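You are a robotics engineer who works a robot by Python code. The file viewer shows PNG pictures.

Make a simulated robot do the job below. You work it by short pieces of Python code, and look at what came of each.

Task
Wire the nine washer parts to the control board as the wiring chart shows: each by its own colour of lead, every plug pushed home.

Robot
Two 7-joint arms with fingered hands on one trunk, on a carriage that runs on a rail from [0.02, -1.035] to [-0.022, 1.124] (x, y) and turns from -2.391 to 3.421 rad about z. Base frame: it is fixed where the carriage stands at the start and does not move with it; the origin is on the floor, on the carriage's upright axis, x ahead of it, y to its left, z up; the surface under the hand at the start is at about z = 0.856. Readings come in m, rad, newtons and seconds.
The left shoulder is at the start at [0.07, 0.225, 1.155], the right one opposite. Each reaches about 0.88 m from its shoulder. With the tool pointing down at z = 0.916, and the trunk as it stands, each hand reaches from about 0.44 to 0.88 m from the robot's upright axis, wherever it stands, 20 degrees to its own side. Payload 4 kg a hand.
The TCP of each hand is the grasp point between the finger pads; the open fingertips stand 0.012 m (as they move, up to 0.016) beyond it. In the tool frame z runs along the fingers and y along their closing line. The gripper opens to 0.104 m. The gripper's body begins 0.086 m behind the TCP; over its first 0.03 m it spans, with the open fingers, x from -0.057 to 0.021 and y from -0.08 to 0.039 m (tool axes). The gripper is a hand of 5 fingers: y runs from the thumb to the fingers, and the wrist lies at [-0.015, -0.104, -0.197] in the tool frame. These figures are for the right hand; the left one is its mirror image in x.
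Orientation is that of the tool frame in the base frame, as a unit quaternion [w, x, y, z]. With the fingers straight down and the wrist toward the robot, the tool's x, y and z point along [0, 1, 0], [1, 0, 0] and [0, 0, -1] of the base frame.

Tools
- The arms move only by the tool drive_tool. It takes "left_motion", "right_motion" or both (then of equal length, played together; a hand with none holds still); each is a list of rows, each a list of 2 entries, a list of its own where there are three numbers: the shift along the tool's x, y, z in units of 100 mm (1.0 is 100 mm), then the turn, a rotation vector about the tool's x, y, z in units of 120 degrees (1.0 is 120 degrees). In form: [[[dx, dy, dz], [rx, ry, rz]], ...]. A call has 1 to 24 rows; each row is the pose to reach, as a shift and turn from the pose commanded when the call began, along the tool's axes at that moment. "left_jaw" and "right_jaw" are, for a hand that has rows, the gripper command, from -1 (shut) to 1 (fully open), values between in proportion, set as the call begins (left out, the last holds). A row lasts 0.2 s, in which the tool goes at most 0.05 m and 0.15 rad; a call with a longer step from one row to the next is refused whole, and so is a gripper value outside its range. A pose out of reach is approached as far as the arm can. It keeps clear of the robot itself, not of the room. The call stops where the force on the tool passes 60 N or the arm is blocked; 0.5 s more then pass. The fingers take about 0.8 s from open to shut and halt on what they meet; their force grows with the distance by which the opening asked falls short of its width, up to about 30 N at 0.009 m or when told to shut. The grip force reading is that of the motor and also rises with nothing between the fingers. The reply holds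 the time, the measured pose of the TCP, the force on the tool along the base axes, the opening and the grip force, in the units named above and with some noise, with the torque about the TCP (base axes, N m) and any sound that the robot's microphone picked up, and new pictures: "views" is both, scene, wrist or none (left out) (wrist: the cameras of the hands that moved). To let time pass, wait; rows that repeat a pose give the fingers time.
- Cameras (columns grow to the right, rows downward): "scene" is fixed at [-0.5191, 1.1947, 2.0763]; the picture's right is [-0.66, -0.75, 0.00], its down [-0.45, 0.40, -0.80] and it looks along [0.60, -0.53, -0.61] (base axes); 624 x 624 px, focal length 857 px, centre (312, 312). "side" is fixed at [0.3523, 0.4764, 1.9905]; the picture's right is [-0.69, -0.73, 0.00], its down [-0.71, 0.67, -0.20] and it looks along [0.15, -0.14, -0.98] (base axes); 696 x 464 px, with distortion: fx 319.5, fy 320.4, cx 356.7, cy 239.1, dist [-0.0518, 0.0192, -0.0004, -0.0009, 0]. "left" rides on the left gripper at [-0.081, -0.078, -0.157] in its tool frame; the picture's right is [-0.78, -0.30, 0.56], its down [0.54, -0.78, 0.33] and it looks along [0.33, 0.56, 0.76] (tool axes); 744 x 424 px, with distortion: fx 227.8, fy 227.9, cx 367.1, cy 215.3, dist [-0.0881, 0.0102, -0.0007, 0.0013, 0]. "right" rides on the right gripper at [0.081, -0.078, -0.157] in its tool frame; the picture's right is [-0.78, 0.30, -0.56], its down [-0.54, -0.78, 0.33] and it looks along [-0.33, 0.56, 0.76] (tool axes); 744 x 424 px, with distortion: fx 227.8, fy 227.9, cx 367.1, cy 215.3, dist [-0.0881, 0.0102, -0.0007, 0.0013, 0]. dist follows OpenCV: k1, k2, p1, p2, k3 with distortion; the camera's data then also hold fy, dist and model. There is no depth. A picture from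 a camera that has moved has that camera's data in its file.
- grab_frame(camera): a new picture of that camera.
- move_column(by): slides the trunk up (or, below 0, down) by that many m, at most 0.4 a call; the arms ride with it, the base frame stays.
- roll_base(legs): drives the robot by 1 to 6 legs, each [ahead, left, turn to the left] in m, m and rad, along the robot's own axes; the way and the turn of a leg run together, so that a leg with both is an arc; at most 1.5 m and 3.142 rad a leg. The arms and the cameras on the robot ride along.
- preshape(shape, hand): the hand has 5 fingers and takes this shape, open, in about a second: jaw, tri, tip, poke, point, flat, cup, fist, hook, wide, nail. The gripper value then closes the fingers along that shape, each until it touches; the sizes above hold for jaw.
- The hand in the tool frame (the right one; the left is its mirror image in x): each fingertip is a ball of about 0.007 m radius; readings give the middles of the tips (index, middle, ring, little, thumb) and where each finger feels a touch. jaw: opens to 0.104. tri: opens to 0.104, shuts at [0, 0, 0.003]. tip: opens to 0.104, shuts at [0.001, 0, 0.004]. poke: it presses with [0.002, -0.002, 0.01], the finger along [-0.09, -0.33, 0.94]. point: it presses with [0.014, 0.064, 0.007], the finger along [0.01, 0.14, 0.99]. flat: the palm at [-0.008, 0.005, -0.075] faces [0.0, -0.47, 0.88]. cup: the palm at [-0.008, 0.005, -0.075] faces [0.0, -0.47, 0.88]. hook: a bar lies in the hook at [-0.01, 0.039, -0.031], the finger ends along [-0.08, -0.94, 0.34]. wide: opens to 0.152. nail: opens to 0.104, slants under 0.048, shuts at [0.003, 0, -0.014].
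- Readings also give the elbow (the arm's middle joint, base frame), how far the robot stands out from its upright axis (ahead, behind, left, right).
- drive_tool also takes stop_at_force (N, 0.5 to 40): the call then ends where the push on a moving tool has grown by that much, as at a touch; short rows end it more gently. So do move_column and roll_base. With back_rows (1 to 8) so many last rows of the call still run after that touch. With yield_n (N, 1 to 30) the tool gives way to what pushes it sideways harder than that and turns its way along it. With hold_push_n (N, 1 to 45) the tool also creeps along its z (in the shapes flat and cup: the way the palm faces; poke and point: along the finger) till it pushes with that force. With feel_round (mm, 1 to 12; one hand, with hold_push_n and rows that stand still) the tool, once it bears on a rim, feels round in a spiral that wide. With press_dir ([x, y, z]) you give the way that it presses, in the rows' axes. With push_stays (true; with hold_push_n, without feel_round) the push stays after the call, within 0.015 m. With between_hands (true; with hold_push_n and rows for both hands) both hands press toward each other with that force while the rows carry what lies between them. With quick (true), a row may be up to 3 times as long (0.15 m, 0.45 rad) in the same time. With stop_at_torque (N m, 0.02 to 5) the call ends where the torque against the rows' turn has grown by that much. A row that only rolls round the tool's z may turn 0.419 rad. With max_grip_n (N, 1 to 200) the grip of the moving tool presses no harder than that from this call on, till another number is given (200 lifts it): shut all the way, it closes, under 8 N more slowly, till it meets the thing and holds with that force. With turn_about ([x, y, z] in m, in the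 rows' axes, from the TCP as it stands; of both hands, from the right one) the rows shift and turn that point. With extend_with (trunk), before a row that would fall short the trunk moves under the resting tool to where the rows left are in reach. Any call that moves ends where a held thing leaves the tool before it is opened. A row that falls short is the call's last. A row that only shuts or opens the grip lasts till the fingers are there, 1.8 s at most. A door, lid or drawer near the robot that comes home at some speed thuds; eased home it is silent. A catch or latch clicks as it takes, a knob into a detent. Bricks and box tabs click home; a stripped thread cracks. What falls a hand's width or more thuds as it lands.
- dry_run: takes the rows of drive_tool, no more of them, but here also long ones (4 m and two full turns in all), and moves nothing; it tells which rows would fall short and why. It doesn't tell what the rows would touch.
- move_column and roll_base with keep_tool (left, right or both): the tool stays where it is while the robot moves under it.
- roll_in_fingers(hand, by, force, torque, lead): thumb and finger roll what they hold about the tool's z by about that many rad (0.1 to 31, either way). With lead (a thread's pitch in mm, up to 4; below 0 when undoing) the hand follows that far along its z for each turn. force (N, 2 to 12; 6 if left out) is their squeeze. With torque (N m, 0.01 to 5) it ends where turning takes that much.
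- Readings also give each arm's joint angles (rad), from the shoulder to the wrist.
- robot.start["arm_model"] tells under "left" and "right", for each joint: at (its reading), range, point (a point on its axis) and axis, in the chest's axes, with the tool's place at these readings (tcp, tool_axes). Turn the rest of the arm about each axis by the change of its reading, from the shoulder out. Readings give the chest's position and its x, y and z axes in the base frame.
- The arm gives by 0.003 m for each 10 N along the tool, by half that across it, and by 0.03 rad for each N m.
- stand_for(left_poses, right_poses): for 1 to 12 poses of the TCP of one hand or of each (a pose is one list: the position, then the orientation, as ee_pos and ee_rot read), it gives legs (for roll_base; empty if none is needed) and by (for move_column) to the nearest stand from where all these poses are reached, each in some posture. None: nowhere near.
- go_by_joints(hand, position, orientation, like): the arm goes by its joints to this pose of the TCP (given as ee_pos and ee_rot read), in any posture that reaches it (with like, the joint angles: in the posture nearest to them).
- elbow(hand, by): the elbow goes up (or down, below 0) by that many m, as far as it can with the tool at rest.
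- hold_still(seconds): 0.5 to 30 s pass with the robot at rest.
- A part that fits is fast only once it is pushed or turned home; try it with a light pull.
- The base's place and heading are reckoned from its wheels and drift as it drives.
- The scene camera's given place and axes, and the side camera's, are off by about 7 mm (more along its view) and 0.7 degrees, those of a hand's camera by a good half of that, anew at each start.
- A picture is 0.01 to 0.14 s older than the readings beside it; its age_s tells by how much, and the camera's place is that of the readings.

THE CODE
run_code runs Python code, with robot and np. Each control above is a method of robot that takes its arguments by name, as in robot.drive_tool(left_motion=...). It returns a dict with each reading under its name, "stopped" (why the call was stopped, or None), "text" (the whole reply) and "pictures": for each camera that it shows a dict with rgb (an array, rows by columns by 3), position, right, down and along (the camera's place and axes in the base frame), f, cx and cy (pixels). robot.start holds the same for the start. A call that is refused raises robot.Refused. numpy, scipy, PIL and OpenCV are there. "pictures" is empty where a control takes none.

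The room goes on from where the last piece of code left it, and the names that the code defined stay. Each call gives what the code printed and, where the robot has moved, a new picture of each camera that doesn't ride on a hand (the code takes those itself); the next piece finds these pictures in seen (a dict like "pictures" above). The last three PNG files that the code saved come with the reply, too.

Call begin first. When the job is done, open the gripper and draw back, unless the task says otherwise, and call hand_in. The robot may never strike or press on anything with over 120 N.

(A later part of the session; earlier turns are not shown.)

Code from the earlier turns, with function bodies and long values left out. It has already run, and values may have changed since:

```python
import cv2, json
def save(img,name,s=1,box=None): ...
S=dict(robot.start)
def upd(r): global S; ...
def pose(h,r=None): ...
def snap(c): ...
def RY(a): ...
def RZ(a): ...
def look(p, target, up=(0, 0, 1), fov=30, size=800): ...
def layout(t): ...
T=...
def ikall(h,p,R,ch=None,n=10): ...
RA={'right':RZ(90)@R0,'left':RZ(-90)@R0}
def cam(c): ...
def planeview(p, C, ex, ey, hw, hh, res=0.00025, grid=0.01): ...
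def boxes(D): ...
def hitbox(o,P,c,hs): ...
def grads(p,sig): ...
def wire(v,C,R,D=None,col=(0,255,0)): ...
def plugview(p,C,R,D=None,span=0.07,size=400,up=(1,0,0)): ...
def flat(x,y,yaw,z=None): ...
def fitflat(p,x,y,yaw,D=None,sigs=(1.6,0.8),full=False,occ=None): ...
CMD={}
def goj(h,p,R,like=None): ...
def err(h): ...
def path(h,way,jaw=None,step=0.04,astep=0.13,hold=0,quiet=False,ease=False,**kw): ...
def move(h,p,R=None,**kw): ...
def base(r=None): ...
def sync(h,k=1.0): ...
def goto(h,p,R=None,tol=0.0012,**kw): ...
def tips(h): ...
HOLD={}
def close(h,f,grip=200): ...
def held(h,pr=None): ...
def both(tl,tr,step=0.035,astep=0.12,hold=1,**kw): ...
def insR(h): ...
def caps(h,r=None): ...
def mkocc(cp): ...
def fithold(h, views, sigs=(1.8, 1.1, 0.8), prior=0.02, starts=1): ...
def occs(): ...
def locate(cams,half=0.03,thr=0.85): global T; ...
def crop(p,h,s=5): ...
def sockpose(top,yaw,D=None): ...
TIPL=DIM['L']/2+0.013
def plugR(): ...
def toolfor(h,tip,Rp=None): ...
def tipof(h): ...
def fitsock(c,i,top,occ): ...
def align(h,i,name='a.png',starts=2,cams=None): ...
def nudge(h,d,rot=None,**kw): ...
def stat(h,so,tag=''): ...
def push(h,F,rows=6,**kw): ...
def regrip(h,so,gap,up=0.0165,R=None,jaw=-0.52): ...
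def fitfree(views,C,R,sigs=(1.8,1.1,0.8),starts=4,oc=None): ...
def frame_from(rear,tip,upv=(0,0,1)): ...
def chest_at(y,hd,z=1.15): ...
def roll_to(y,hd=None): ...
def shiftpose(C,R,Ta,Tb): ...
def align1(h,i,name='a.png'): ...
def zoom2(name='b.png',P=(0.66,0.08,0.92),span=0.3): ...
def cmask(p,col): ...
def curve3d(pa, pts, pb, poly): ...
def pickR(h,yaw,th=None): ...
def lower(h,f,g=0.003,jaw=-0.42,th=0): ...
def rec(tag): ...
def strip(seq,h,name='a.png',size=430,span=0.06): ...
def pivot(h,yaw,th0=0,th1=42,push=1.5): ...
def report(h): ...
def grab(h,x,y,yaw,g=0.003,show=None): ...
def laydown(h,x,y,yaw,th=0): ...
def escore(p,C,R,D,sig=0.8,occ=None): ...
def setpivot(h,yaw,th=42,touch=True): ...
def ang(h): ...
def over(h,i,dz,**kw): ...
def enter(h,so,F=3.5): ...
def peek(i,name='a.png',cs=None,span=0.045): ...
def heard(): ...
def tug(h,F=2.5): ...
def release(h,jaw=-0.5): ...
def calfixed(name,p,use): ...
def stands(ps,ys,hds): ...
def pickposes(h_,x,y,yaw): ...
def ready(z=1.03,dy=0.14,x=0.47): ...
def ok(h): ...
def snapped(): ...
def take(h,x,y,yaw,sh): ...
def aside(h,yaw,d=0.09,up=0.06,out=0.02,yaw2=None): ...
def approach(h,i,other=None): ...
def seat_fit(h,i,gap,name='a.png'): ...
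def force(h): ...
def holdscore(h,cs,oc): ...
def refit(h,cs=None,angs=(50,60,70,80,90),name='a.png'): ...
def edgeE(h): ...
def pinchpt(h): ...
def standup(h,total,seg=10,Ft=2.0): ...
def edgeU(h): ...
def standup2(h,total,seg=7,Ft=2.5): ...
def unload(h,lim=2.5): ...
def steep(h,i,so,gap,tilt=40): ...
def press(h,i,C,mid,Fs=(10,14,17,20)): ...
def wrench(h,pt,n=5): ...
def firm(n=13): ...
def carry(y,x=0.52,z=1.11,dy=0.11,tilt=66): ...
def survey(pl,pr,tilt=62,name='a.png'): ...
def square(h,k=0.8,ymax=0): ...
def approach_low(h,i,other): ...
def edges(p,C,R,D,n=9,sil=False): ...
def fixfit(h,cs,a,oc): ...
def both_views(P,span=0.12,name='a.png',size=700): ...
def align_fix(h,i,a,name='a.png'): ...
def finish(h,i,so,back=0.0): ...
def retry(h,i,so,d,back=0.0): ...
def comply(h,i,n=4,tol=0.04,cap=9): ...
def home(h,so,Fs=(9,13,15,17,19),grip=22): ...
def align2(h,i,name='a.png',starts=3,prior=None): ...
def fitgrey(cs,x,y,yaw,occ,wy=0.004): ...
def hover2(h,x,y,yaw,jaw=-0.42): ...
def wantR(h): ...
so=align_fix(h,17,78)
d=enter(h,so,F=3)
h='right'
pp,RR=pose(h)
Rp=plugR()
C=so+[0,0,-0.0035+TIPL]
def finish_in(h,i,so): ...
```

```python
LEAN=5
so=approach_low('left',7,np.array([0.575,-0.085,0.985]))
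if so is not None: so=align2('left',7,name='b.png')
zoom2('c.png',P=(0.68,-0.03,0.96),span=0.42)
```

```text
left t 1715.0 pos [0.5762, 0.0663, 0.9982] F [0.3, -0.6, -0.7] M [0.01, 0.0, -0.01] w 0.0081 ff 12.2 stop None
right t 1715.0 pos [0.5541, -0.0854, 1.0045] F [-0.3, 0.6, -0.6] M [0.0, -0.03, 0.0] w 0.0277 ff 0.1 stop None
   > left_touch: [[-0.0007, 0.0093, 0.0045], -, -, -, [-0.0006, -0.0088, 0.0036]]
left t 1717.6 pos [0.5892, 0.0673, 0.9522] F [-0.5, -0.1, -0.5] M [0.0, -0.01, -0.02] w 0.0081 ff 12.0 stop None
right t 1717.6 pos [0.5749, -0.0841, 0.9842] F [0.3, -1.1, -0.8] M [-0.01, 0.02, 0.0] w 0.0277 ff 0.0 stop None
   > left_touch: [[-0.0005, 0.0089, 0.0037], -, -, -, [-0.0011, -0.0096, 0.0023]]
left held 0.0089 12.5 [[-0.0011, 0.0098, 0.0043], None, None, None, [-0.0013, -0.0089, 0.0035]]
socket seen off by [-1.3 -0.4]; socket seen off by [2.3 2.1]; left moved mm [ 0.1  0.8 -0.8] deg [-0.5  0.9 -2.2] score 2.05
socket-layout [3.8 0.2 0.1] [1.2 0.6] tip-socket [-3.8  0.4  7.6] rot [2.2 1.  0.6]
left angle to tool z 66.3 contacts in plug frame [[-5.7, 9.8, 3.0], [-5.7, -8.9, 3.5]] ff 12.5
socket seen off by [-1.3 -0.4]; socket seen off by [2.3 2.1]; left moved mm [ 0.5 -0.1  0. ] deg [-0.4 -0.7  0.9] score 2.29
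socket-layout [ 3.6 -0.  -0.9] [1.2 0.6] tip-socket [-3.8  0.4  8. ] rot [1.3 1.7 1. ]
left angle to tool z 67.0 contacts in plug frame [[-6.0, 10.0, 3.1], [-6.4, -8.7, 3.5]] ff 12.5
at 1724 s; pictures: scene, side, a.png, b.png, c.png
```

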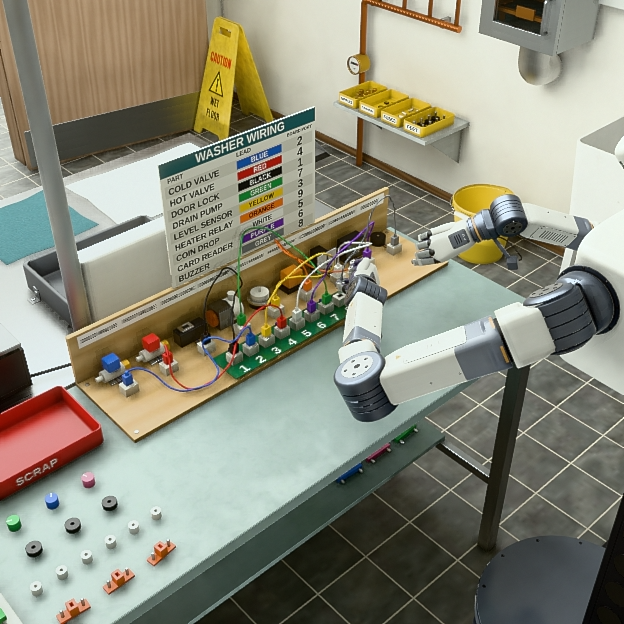

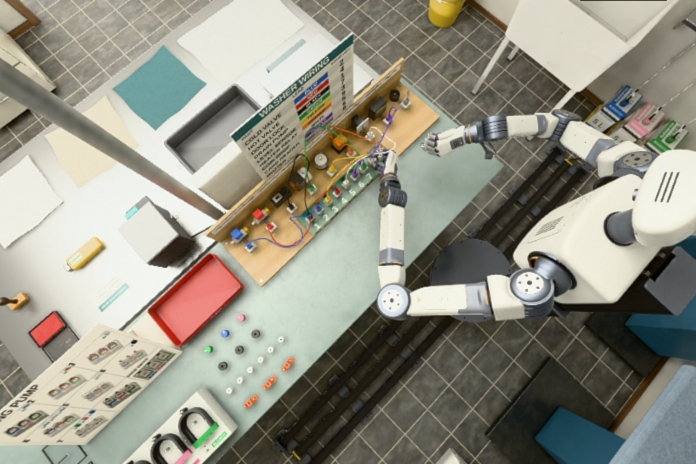

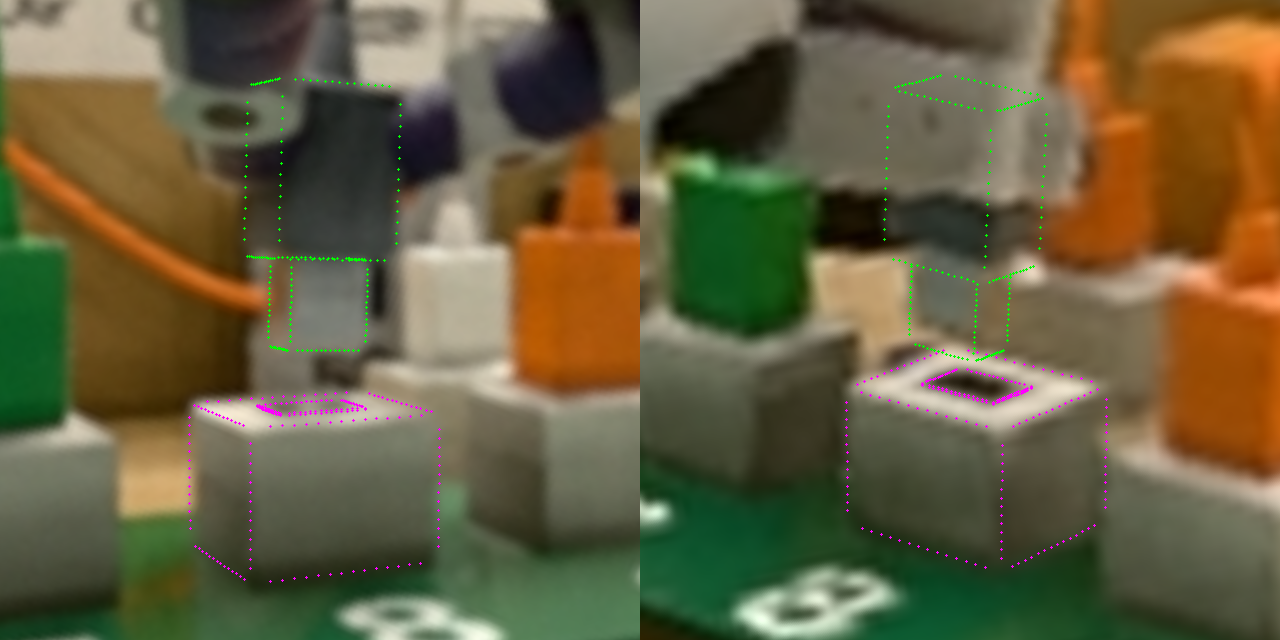

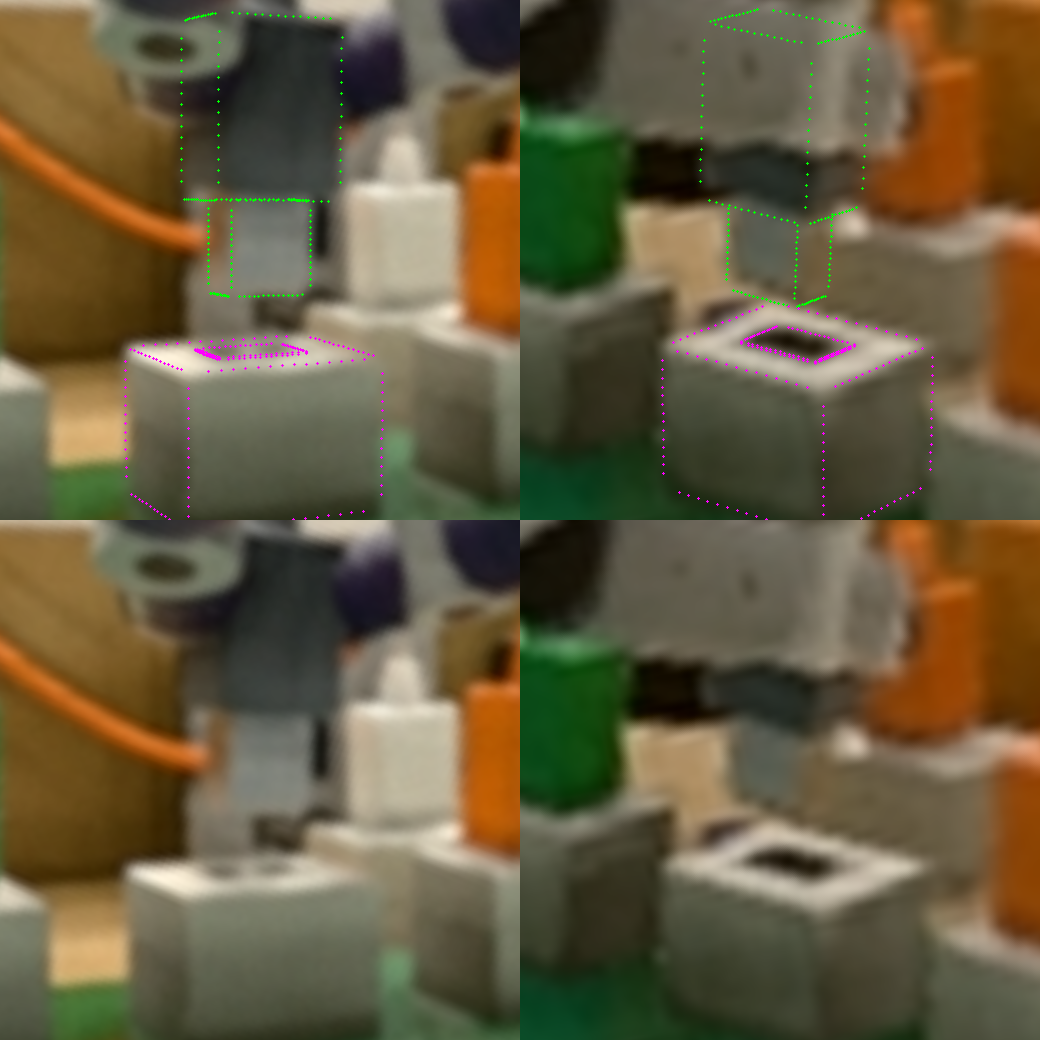

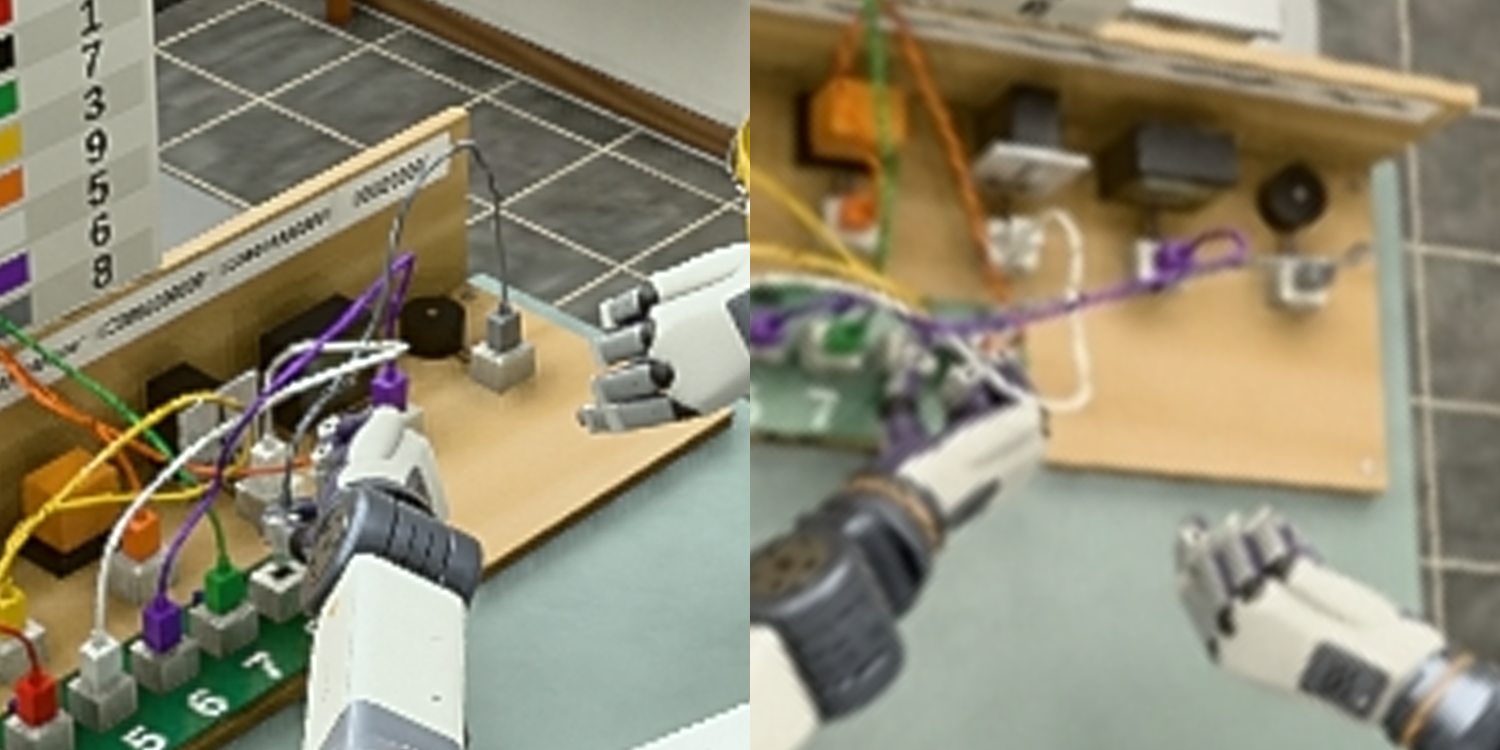

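```python
h='left'
d=so-tipof(h); nudge(h,[d[0]-0.0003,d[1],d[2]+0.005],rot=[-1,0,0],step=0.002,hold=2)
so=align2(h,7,name='b.png',starts=1)
if np.abs((tipof(h)-so)[:2]).max()<0.0025: r=finish(h,7,so)
```

```text
socket seen off by [-1.6 -0. ]; socket seen off by [ 2.2 -1.4]; left moved mm [-0.8  0.1 -0.5] deg [0.6 3.4 0.6] score 1.69
socket-layout [ 3.6  0.2 -0.5] [1.1 0.6] tip-socket [ 2.6 -1.8  5.6] rot [-0.3 -1.4  0.3]
left angle to tool z 63.6 contacts in plug frame [[-5.9, 9.2, 3.0], [-6.0, -8.0, 3.8]] ff 12.0
at 1725 s; pictures: scene, side, b.png
```

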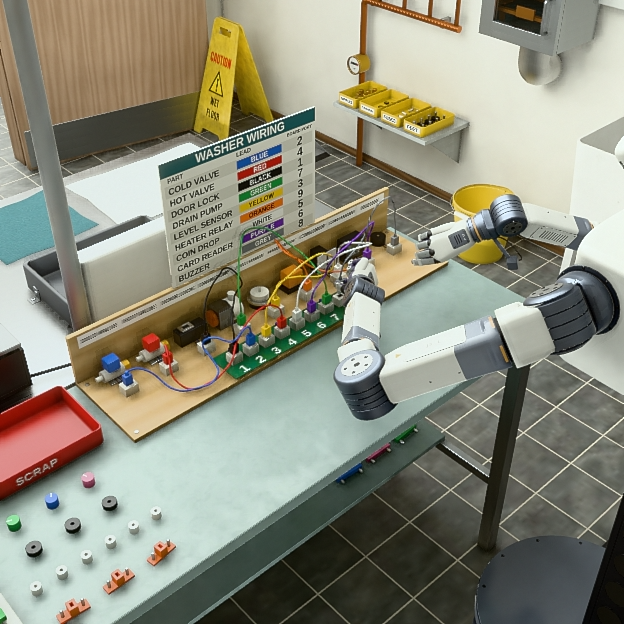

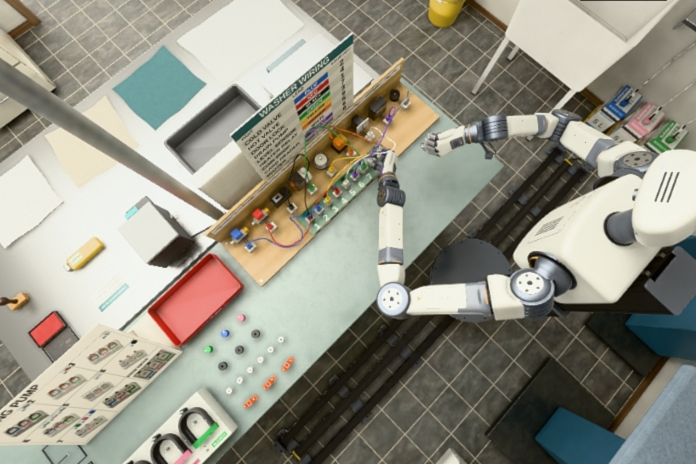

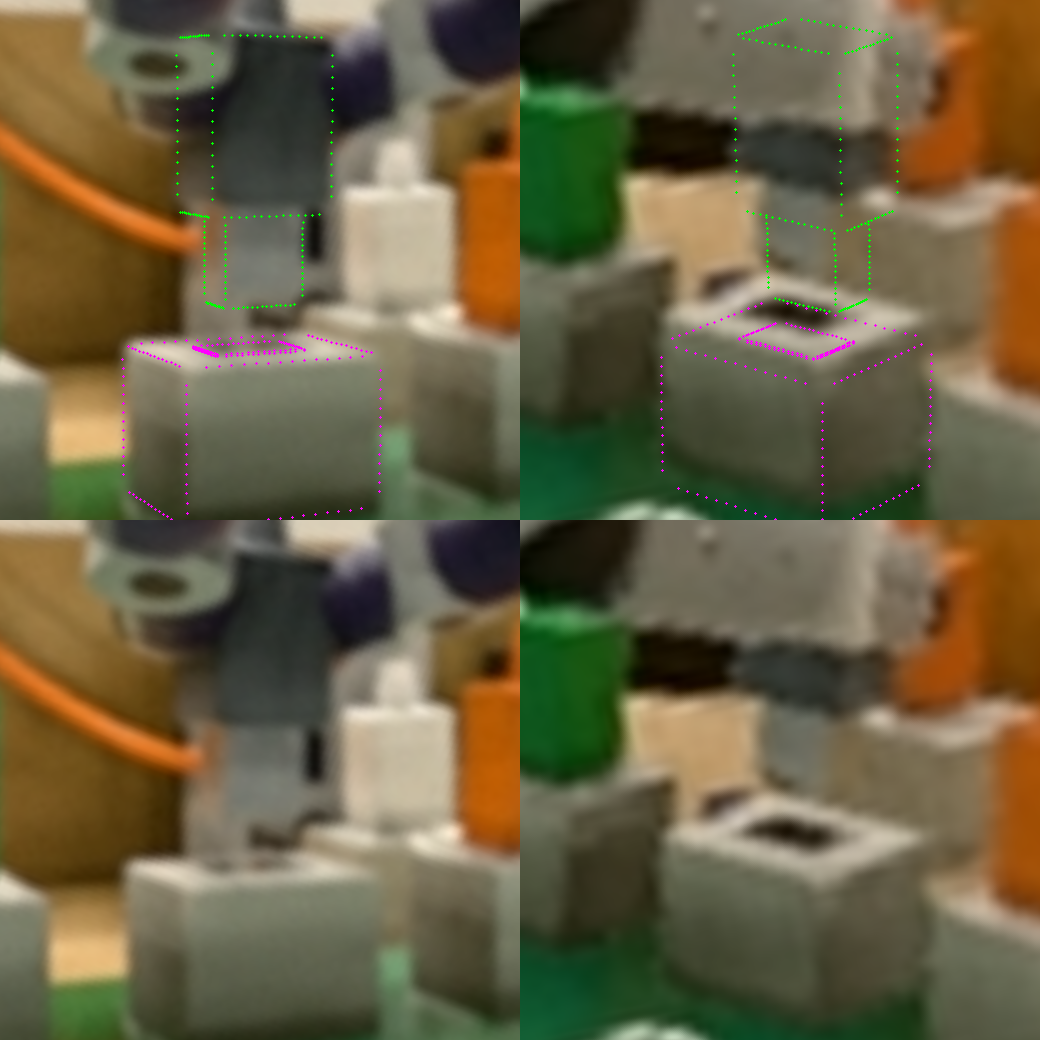

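```python
h='left'
nudge(h,[-0.002,0.0014,-0.0005],step=0.001,hold=3)
so2=align(h,7,name='b.png',starts=1); print((so2-so)*1000)
```

```text
socket seen off by [-1.4 -0.6]; socket seen off by [2.4 2. ]; left moved mm [-0.7  0.4  1.1] deg [-0.2 -3.4 -2.3] score 2.03
socket-layout [ 4.   0.2 -0.1] [1.2 0.6] tip-socket [-1.5  0.4  4.4] rot [2.  2.1 0.6]
[ 0.3424 -0.0336  0.4087]
at 1727 s; pictures: scene, side, b.png
```

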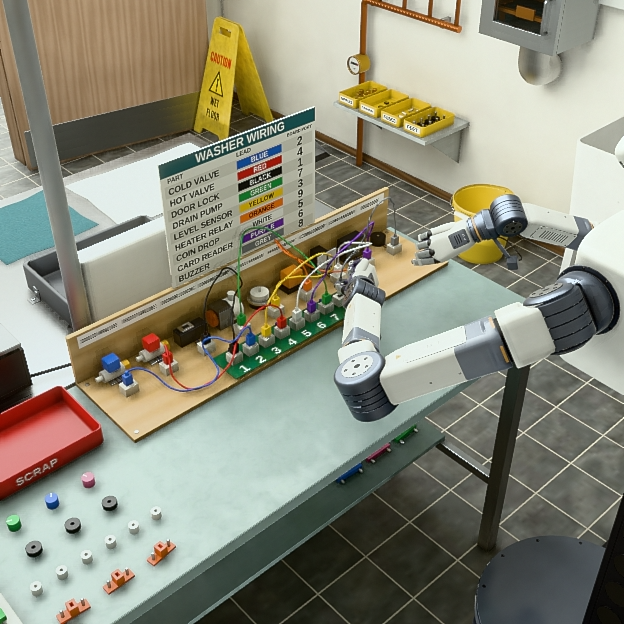

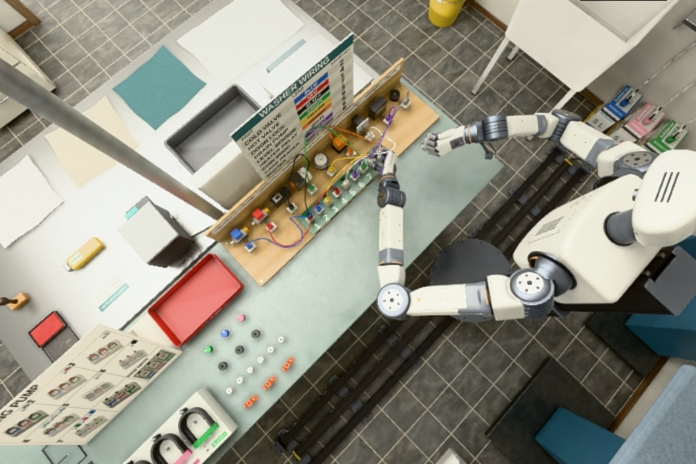

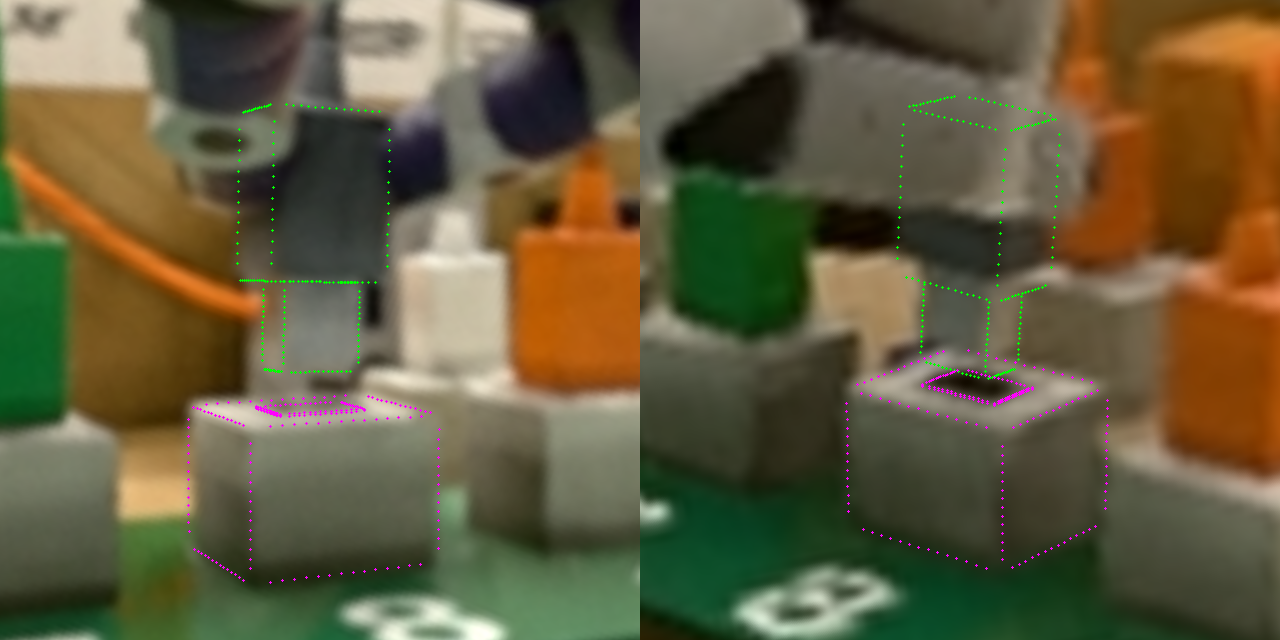

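```python
h='left'; so=so2
nudge(h,[0.0008,-0.0003,-0.002],step=0.001,hold=1); stat(h,so,'above')
d=so-tipof(h)
nudge(h,[0.4*d[0]-0.0001,0.4*d[1],-0.013],step=0.0015,stop_at_force=3.5); stat(h,so,'in')
if (so-tipof(h))[2]>0.0015: r=finish_in(h,7,so)
else: peek(7,span=0.035)
```

```text
above tip-socket [-0.7 -0.5  2.6] F [1.2, -0.5, 0.6] w 0.0089 ff 12.1 [[-0.0012, 0.0104, 0.0041], None, None, None, [-0.0001, -0.0082, 0.0026]] [] 
in tip-socket [-0.8 -1.8 -3. ] F [-0.3, -1.4, 1.9] w 0.009 ff 11.7 [[-0.0013, 0.0095, 0.0033], None, None, None, [0.0003, -0.0093, 0.0021]] [] stopped in row 8 (left hand): the force on the tool changed by as much as was asked; the c
7 tip-socket [-0.5 -0.  -6.6] F [-0.55, -1.37, 3.85] w 0.0089 ff 12.1 [[-0.0009, 0.0093, 0.0047], None, None, None, [0.0, -0.0091, 0.003]] [] 
9 tip-socket [-2.9 -1.3 -9.1] F [-1.23, -1.44, 6.12] w 0.0078 ff 21.8 [[-0.0008, 0.0086, 0.0042], None, None, None, [0.0001, -0.0088, 0.003]] [] 
13 tip-socket [  0.1  -1.  -10.7] F [-1.63, -1.61, 10.19] w 0.0078 ff 21.7 [[-0.0004, 0.0082, 0.0036], None, None, None, [0.0007, -0.0093, 0.0029]] [] 
  F [-2.  -0.9 11.9] M [-0.011 -0.079 -0.033] twist 0.002 so far 0.0 [[-0.0008, 0.0086, 0.0042], None, None, None, [0.0011, -0.0085, 0.0032]]
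  F [-0.2 -0.3 12.6] M [-0.044  0.003 -0.029] twist -0.028 so far 0.1 [[-0.0009, 0.0105, 0.0043], None, None, None, [-0.0001, -0.0081, 0.0018]]
15 tip-socket [ -2.8   0.1 -13.6] F [-0.88, 0.44, 12.0] w 0.0078 ff 21.9 [[-0.0007, 0.0085, 0.0037], None, None, None, [-0.0009, -0.0087, 0.003]] ['heard: snap'] 
seat tip-socket [ -2.8   0.3 -13.7] F [-0.96, 0.86, 12.54] w 0.0078 ff 21.7 [[-0.0009, 0.0085, 0.0035], None, None, None, [-0.001, -0.0096, 0.0034]] [] 
home True
tug: force -5.45 rose mm 0.4 [] steps 4
holds True
at 1742 s; pictures: scene, side, a.png
```

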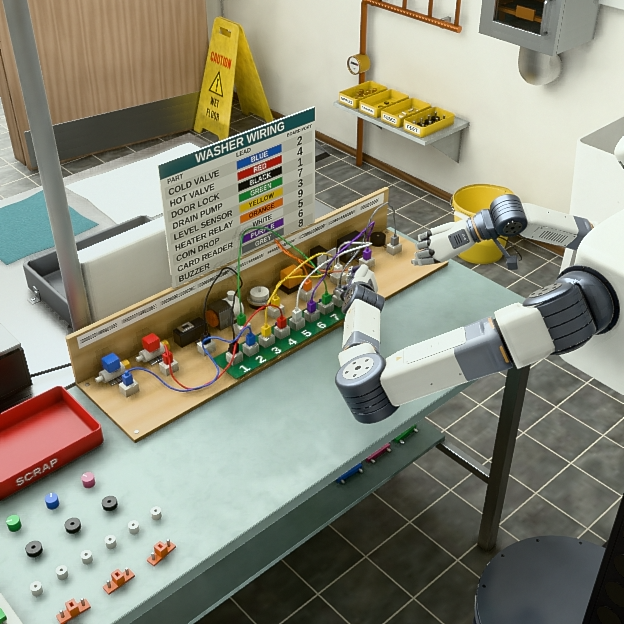

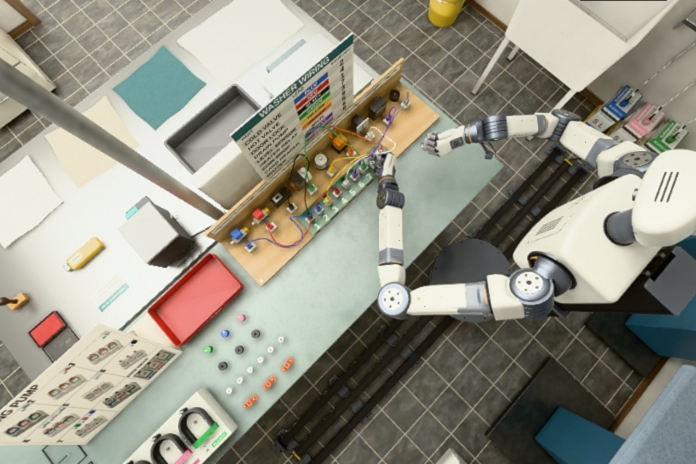

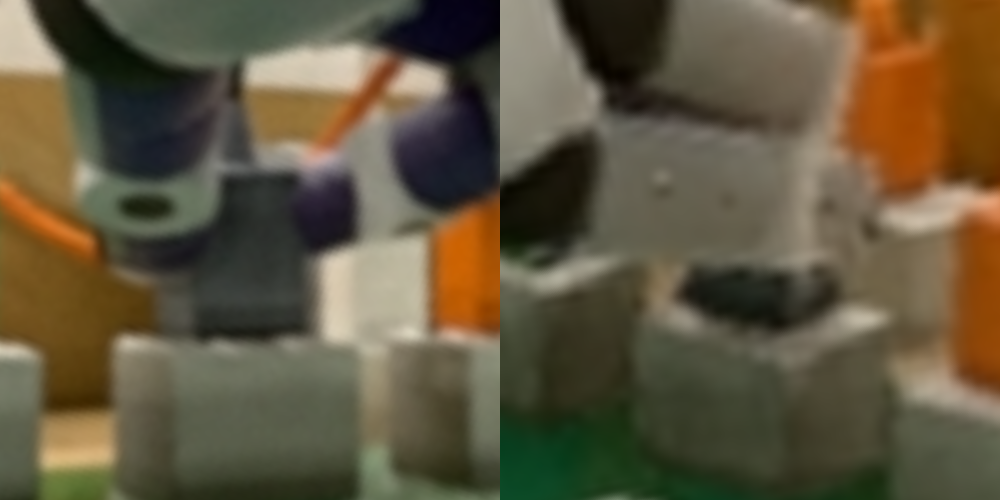

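```python
h='left'
move(h,CMD[h][0],jaw=-0.52,hold=2,quiet=True,max_grip_n=6); sync(h)
move(h,CMD[h][0]+[-0.03,0,0.01],step=0.008,quiet=True,stop_at_force=5); print(S['stopped'],force(h))
move(h,CMD[h][0]+[-0.08,0.0,0.02],step=0.015,quiet=True,stop_at_force=5); print(S['stopped'],force(h))
both((np.array([0.56,0.06,0.985]),RY(-62)@RA['left']),(np.array([0.56,-0.09,0.985]),RY(-62)@RA['right']),step=0.012,astep=0.07,stop_at_force=5)
SHOT={}
def shots(tag):
    cs=[cam('left'),cam('right')]; SHOT[tag]=cs; return cs
def tile(c,i,size=260,span=0.034):
    top=layout(T)[i]; im=np.ascontiguousarray(look(c,top+[0,0,0.006],(0,0,1),np.degrees(2*np.arctan(span/np.linalg.norm(top-c['position']))),size)['rgb'])
    nm=('port %d'%(i+1)) if i<9 else ['cold','hot','door','drain','level','heater','coin','card','buzzer'][i-9]
    cv2.putText(im,nm,(4,16),0,0.55,(255,0,255),2); return im
cs=shots('R')
save(np.vstack([np.hstack([tile(c,i) for i in(5,6,7,8,14)]) for c in cs]+[np.hstack([tile(cs[0],15),tile(cs[1],15),tile(cs[0],16),tile(cs[1],16),tile(cs[1],17)])]),'a.png')
```

```text
None [ 1.5 -0.6  0.2]
None [-0.6  0.6  0.2]
left t 1751.6 pos [0.5615, 0.0603, 0.9834] F [0.1, 0.1, -0.6] M [-0.01, 0.04, 0.0] w 0.0247 ff 0.1 stop None
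right t 1751.6 pos [0.5592, -0.0887, 0.9855] F [-0.8, 0.0, 0.7] M [0.01, -0.02, 0.0] w 0.0277 ff 0.1 stop None
at 1752 s; pictures: scene, side, a.png
```

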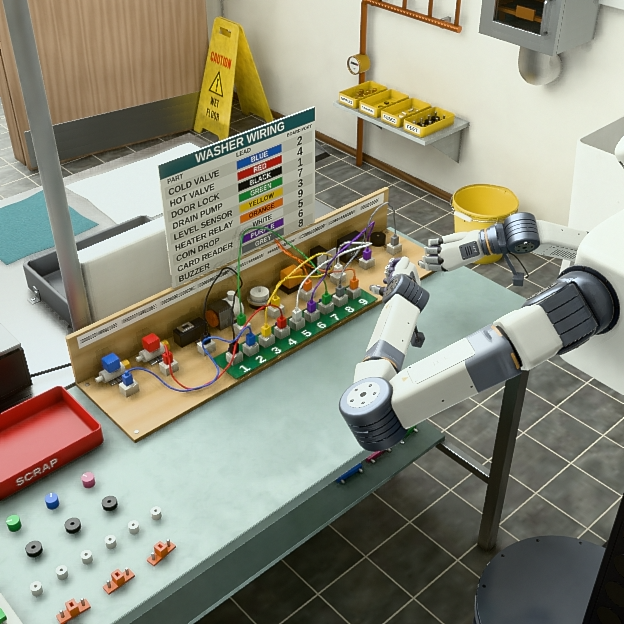

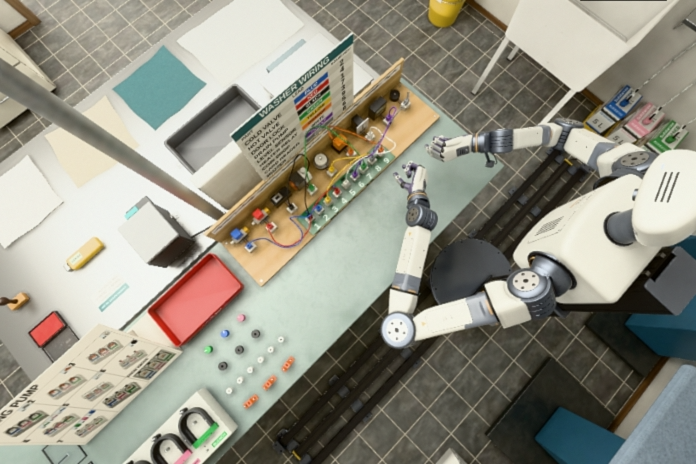

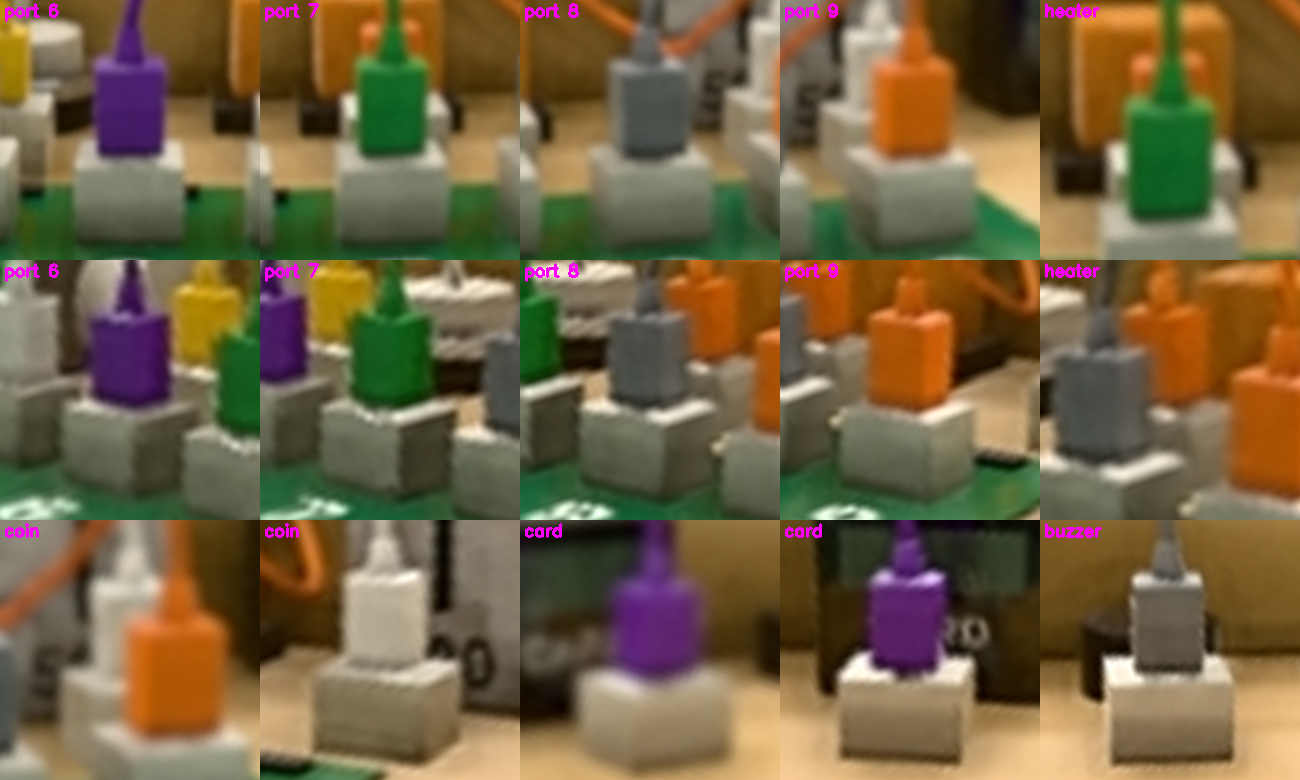

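```python
b=base()
both((np.array([0.50,b[1]+0.08,1.01]),RY(-60)@RA['left']),(np.array([0.50,b[1]-0.08,1.01]),RY(-60)@RA['right']),step=0.015,astep=0.07,stop_at_force=5)
roll_to(0.24,0); b=base()
both((np.array([0.555,b[1]+0.07,0.995]),RY(-60)@RA['left']),(np.array([0.555,b[1]-0.07,0.995]),RY(-60)@RA['right']),step=0.012,astep=0.07,stop_at_force=5)
cs=shots('M')
save(np.vstack([np.hstack([tile(cs[0],i) for i in(0,1,2,3,4)]),np.hstack([tile(cs[1],i) for i in(0,1,2,3,4)]),np.hstack([tile(cs[0],12),tile(cs[1],12),tile(cs[0],13),tile(cs[1],13),tile(cs[1],14)])]),'a.png')
both((np.array([0.50,b[1]+0.08,1.01]),RY(-60)@RA['left']),(np.array([0.50,b[1]-0.08,1.01]),RY(-60)@RA['right']),step=0.015,astep=0.07,stop_at_force=5)
roll_to(0.47,0); b=base()
both((np.array([0.555,b[1]+0.07,1.01]),RY(-58)@RA['left']),(np.array([0.555,b[1]-0.07,1.01]),RY(-58)@RA['right']),step=0.012,astep=0.07,stop_at_force=5)
cs=shots('L')
save(np.vstack([np.hstack([tile(c,i) for i in(9,10,11,12,0)]) for c in cs]),'b.png')
```

```text
left t 1755.8 pos [0.4997, 0.0061, 1.0098] F [0.0, 0.3, 0.6] M [0.03, -0.01, 0.0] w 0.0247 ff 0.0 stop None
right t 1755.8 pos [0.5007, -0.1545, 1.0085] F [0.7, -0.1, 0.6] M [0.01, 0.02, -0.01] w 0.0277 ff 0.0 stop None
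base [-0.0055  0.2452 -0.003 ] None
left t 1762.3 pos [0.554, 0.3156, 0.995] F [0.4, 0.3, -0.2] M [-0.01, 0.0, 0.0] w 0.0247 ff 0.1 stop None
right t 1762.3 pos [0.5538, 0.1748, 0.9953] F [-0.3, -0.6, 0.2] M [0.0, 0.02, -0.02] w 0.0277 ff 0.1 stop None
left t 1765.2 pos [0.4994, 0.325, 1.0098] F [0.0, 0.1, -0.9] M [-0.03, 0.02, -0.01] w 0.0247 ff 0.0 stop None
right t 1765.2 pos [0.5009, 0.1645, 1.0094] F [-0.4, 0.8, -0.1] M [0.03, 0.01, -0.01] w 0.0277 ff 0.1 stop None
base [-0.0105  0.4739 -0.009 ] None
left t 1771.2 pos [0.5533, 0.5438, 1.0111] F [-0.5, 0.5, -0.9] M [0.05, -0.03, 0.01] w 0.0247 ff 0.0 stop None
right t 1771.2 pos [0.5564, 0.4046, 1.0111] F [0.4, 0.2, -0.4] M [0.01, 0.02, 0.01] w 0.0277 ff 0.0 stop None
at 1771 s; pictures: scene, side, a.png, b.png
```

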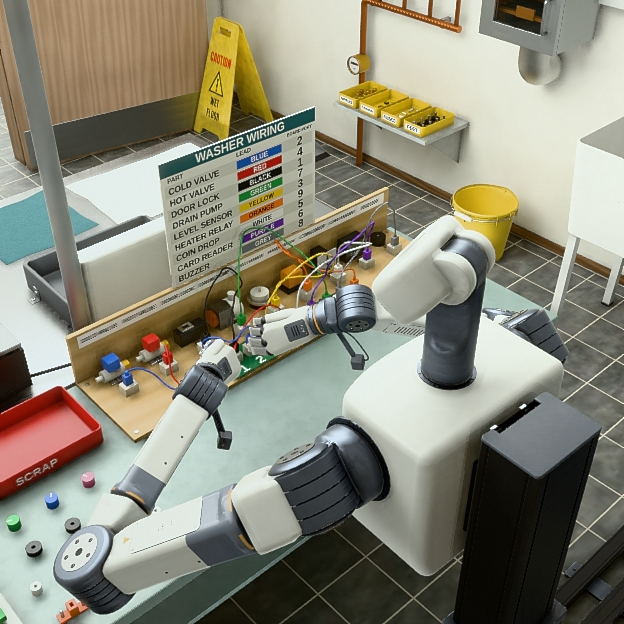

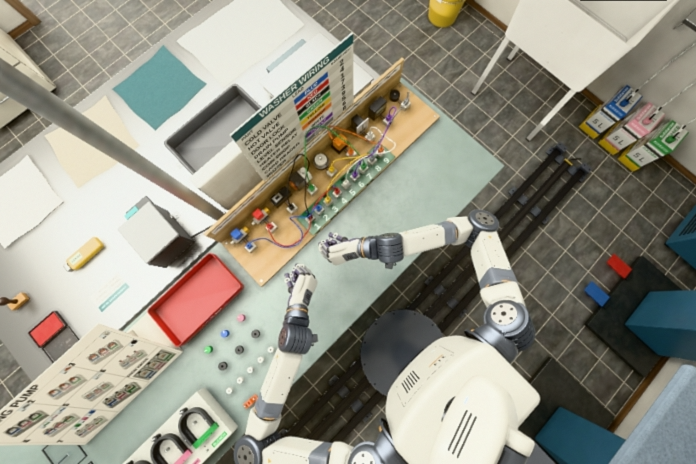

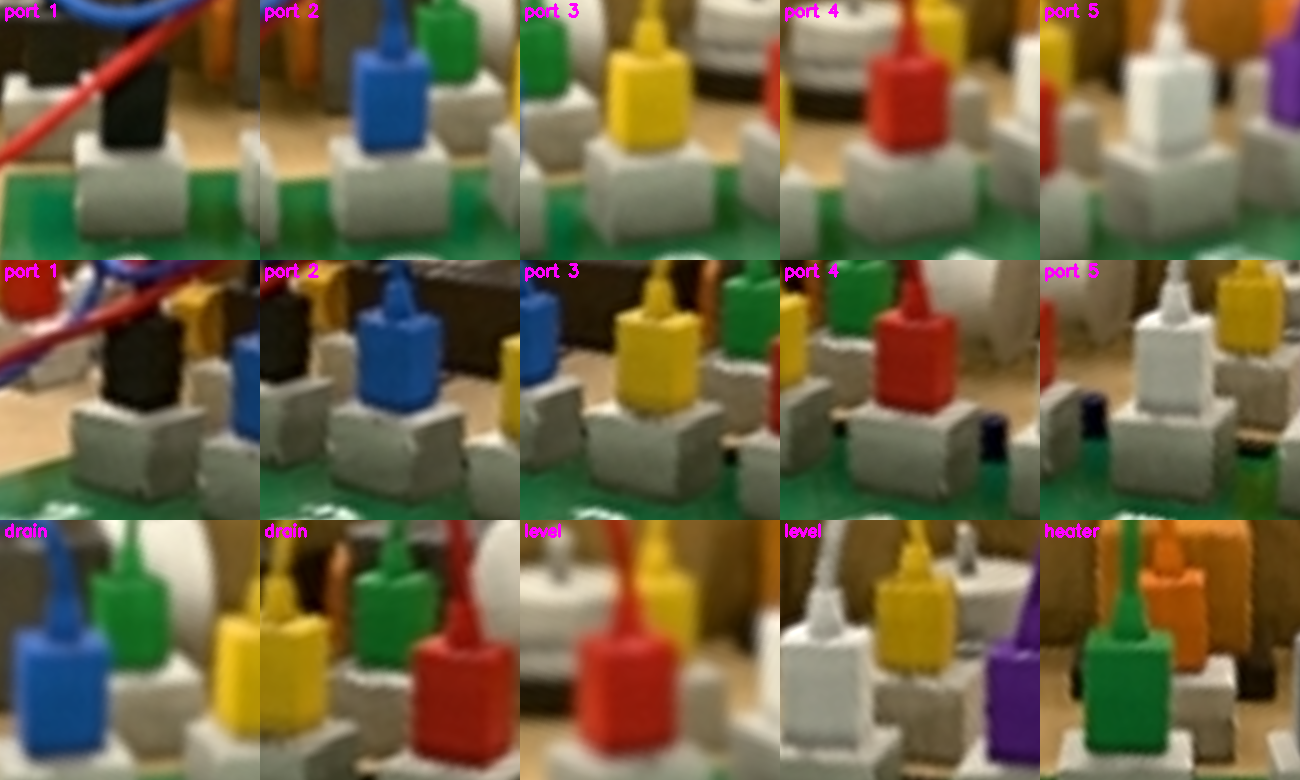

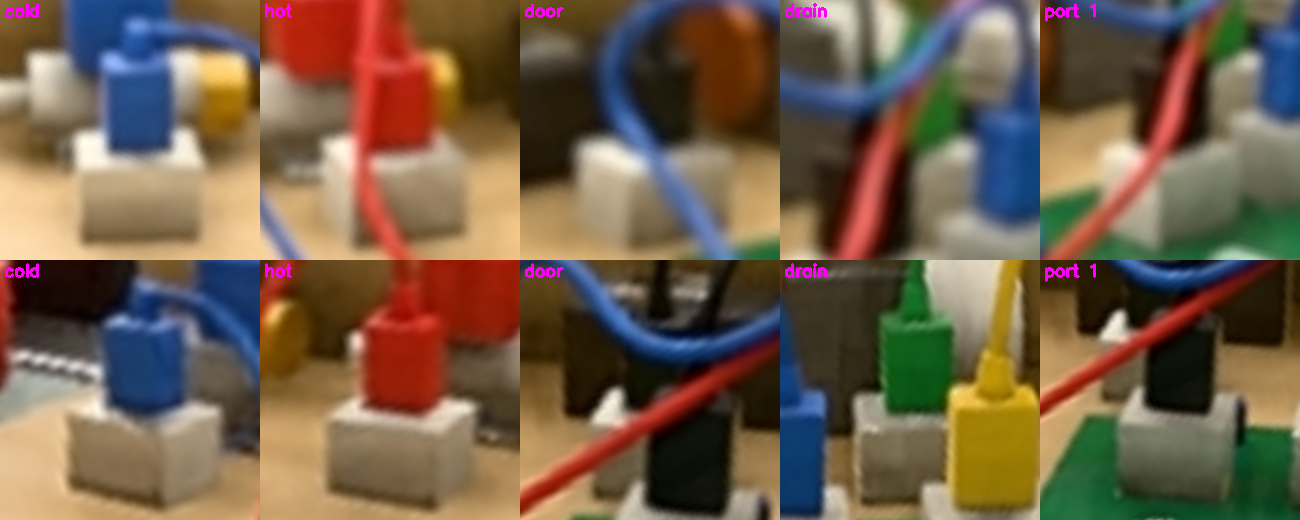

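```python
b=base()
both((np.array([0.555,b[1]+0.02,1.03]),RY(-56)@RA['left']),(np.array([0.555,b[1]-0.13,1.02]),RY(-56)@RA['right']),step=0.012,astep=0.07,stop_at_force=5)
cs=shots('D')
save(np.hstack([tile(cs[0],11,400),tile(cs[1],11,400),tile(SHOT['M'][0],11,400)]),'a.png')
both((np.array([0.44,b[1]+0.16,1.10]),RY(-40)@RA['left']),(np.array([0.44,b[1]-0.16,1.10]),RY(-40)@RA['right']),step=0.02,astep=0.09,stop_at_force=6,left_jaw=1,right_jaw=1,max_grip_n=200)
roll_to(0.0,0)
b=base()
both((np.array([0.40,b[1]+0.17,1.10]),RY(-30)@RA['left']),(np.array([0.40,b[1]-0.17,1.10]),RY(-30)@RA['right']),step=0.02,astep=0.09,stop_at_force=6)
upd(robot.hold_still(seconds=3)); print(S['text'][-900:])
s=snap('scene'); s0=robot.start['pictures']['scene']
save(look(s,np.array([0.75,0.22,0.99]),(0,0,1),26,1100)['rgb'],'b.png')
save(np.hstack([s0['rgb'],s['rgb']]),'c.png')
```

```text
left t 1774.1 pos [0.5572, 0.4946, 1.0291] F [0.5, 0.1, 0.3] M [0.01, 0.01, 0.02] w 0.0247 ff 0.1 stop None
right t 1774.1 pos [0.5542, 0.3441, 1.0211] F [-0.7, 0.3, 0.7] M [0.0, 0.01, -0.01] w 0.0277 ff 0.1 stop None
left t 1782.5 pos [0.4416, 0.6358, 1.0998] F [-0.4, -0.8, 0.2] M [0.0, 0.03, -0.02] w 0.1036 ff 0.0 stop None
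right t 1782.5 pos [0.4403, 0.3129, 1.0988] F [-0.6, -0.1, 0.7] M [-0.03, 0.04, -0.01] w 0.0979 ff 0.0 stop None
base [-0.0027  0.0087 -0.006 ] None
left t 1789.3 pos [0.3985, 0.1794, 1.1015] F [0.0, -0.1, 0.1] M [0.01, 0.0, 0.02] w 0.1036 ff 0.1 stop None
right t 1789.3 pos [0.3985, -0.1622, 1.1004] F [0.6, -0.5, 0.1] M [-0.03, 0.0, 0.01] w 0.0979 ff 0.1 stop None
.0606, 0.002]]
left_joint angles: [1.042, 1.269, -0.698, 2.47, 1.609, -1.121, -0.56]
left_elbow: [0.1812, 0.551, 1.1671]
right_ee_pos: [0.3989, -0.1622, 1.1003]
right_ee_rot: [0.261, 0.002, 0.965, 0.0]
right_wrist_force: [0.7, 0.6, 0.3]
right_mean force: [0.11, -0.07, -0.1]
right_moment: [-0.01, -0.01, -0.02]
right_gripper_width: 0.0979
right_finger_force: 0.1
right_shape: tip
right_fingertips: [[0.0003, 0.0578, 0.0022], [-0.0072, -0.0044, -0.0479], [-0.0254, -0.0063, -0.0542], [-0.0356, -0.0084, -0.0618], [-0.0005, -0.0593, 0.0021]]
right_joint angles: [0.955, 1.196, -0.599, 2.463, 1.58, -1.185, -0.564]
right_elbow: [0.1841, -0.5282, 1.1482]
trunk travel left (down, up): [-0.707, 0.233]
robot x, y, heading: [-0.0027, 0.0087, -0.006]
stands out: [0.43, 0.228, 1.339, 1.267]
chest position: [0.0006, 0.009, 1.2126]
chest axes: [[0.9999, -0.0102, 0.0], [0.0102, 0.9999, 0.0], [0.0, 0.0, 1.0]]
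at 1793 s; pictures: scene, side, a.png, b.png, c.png
```

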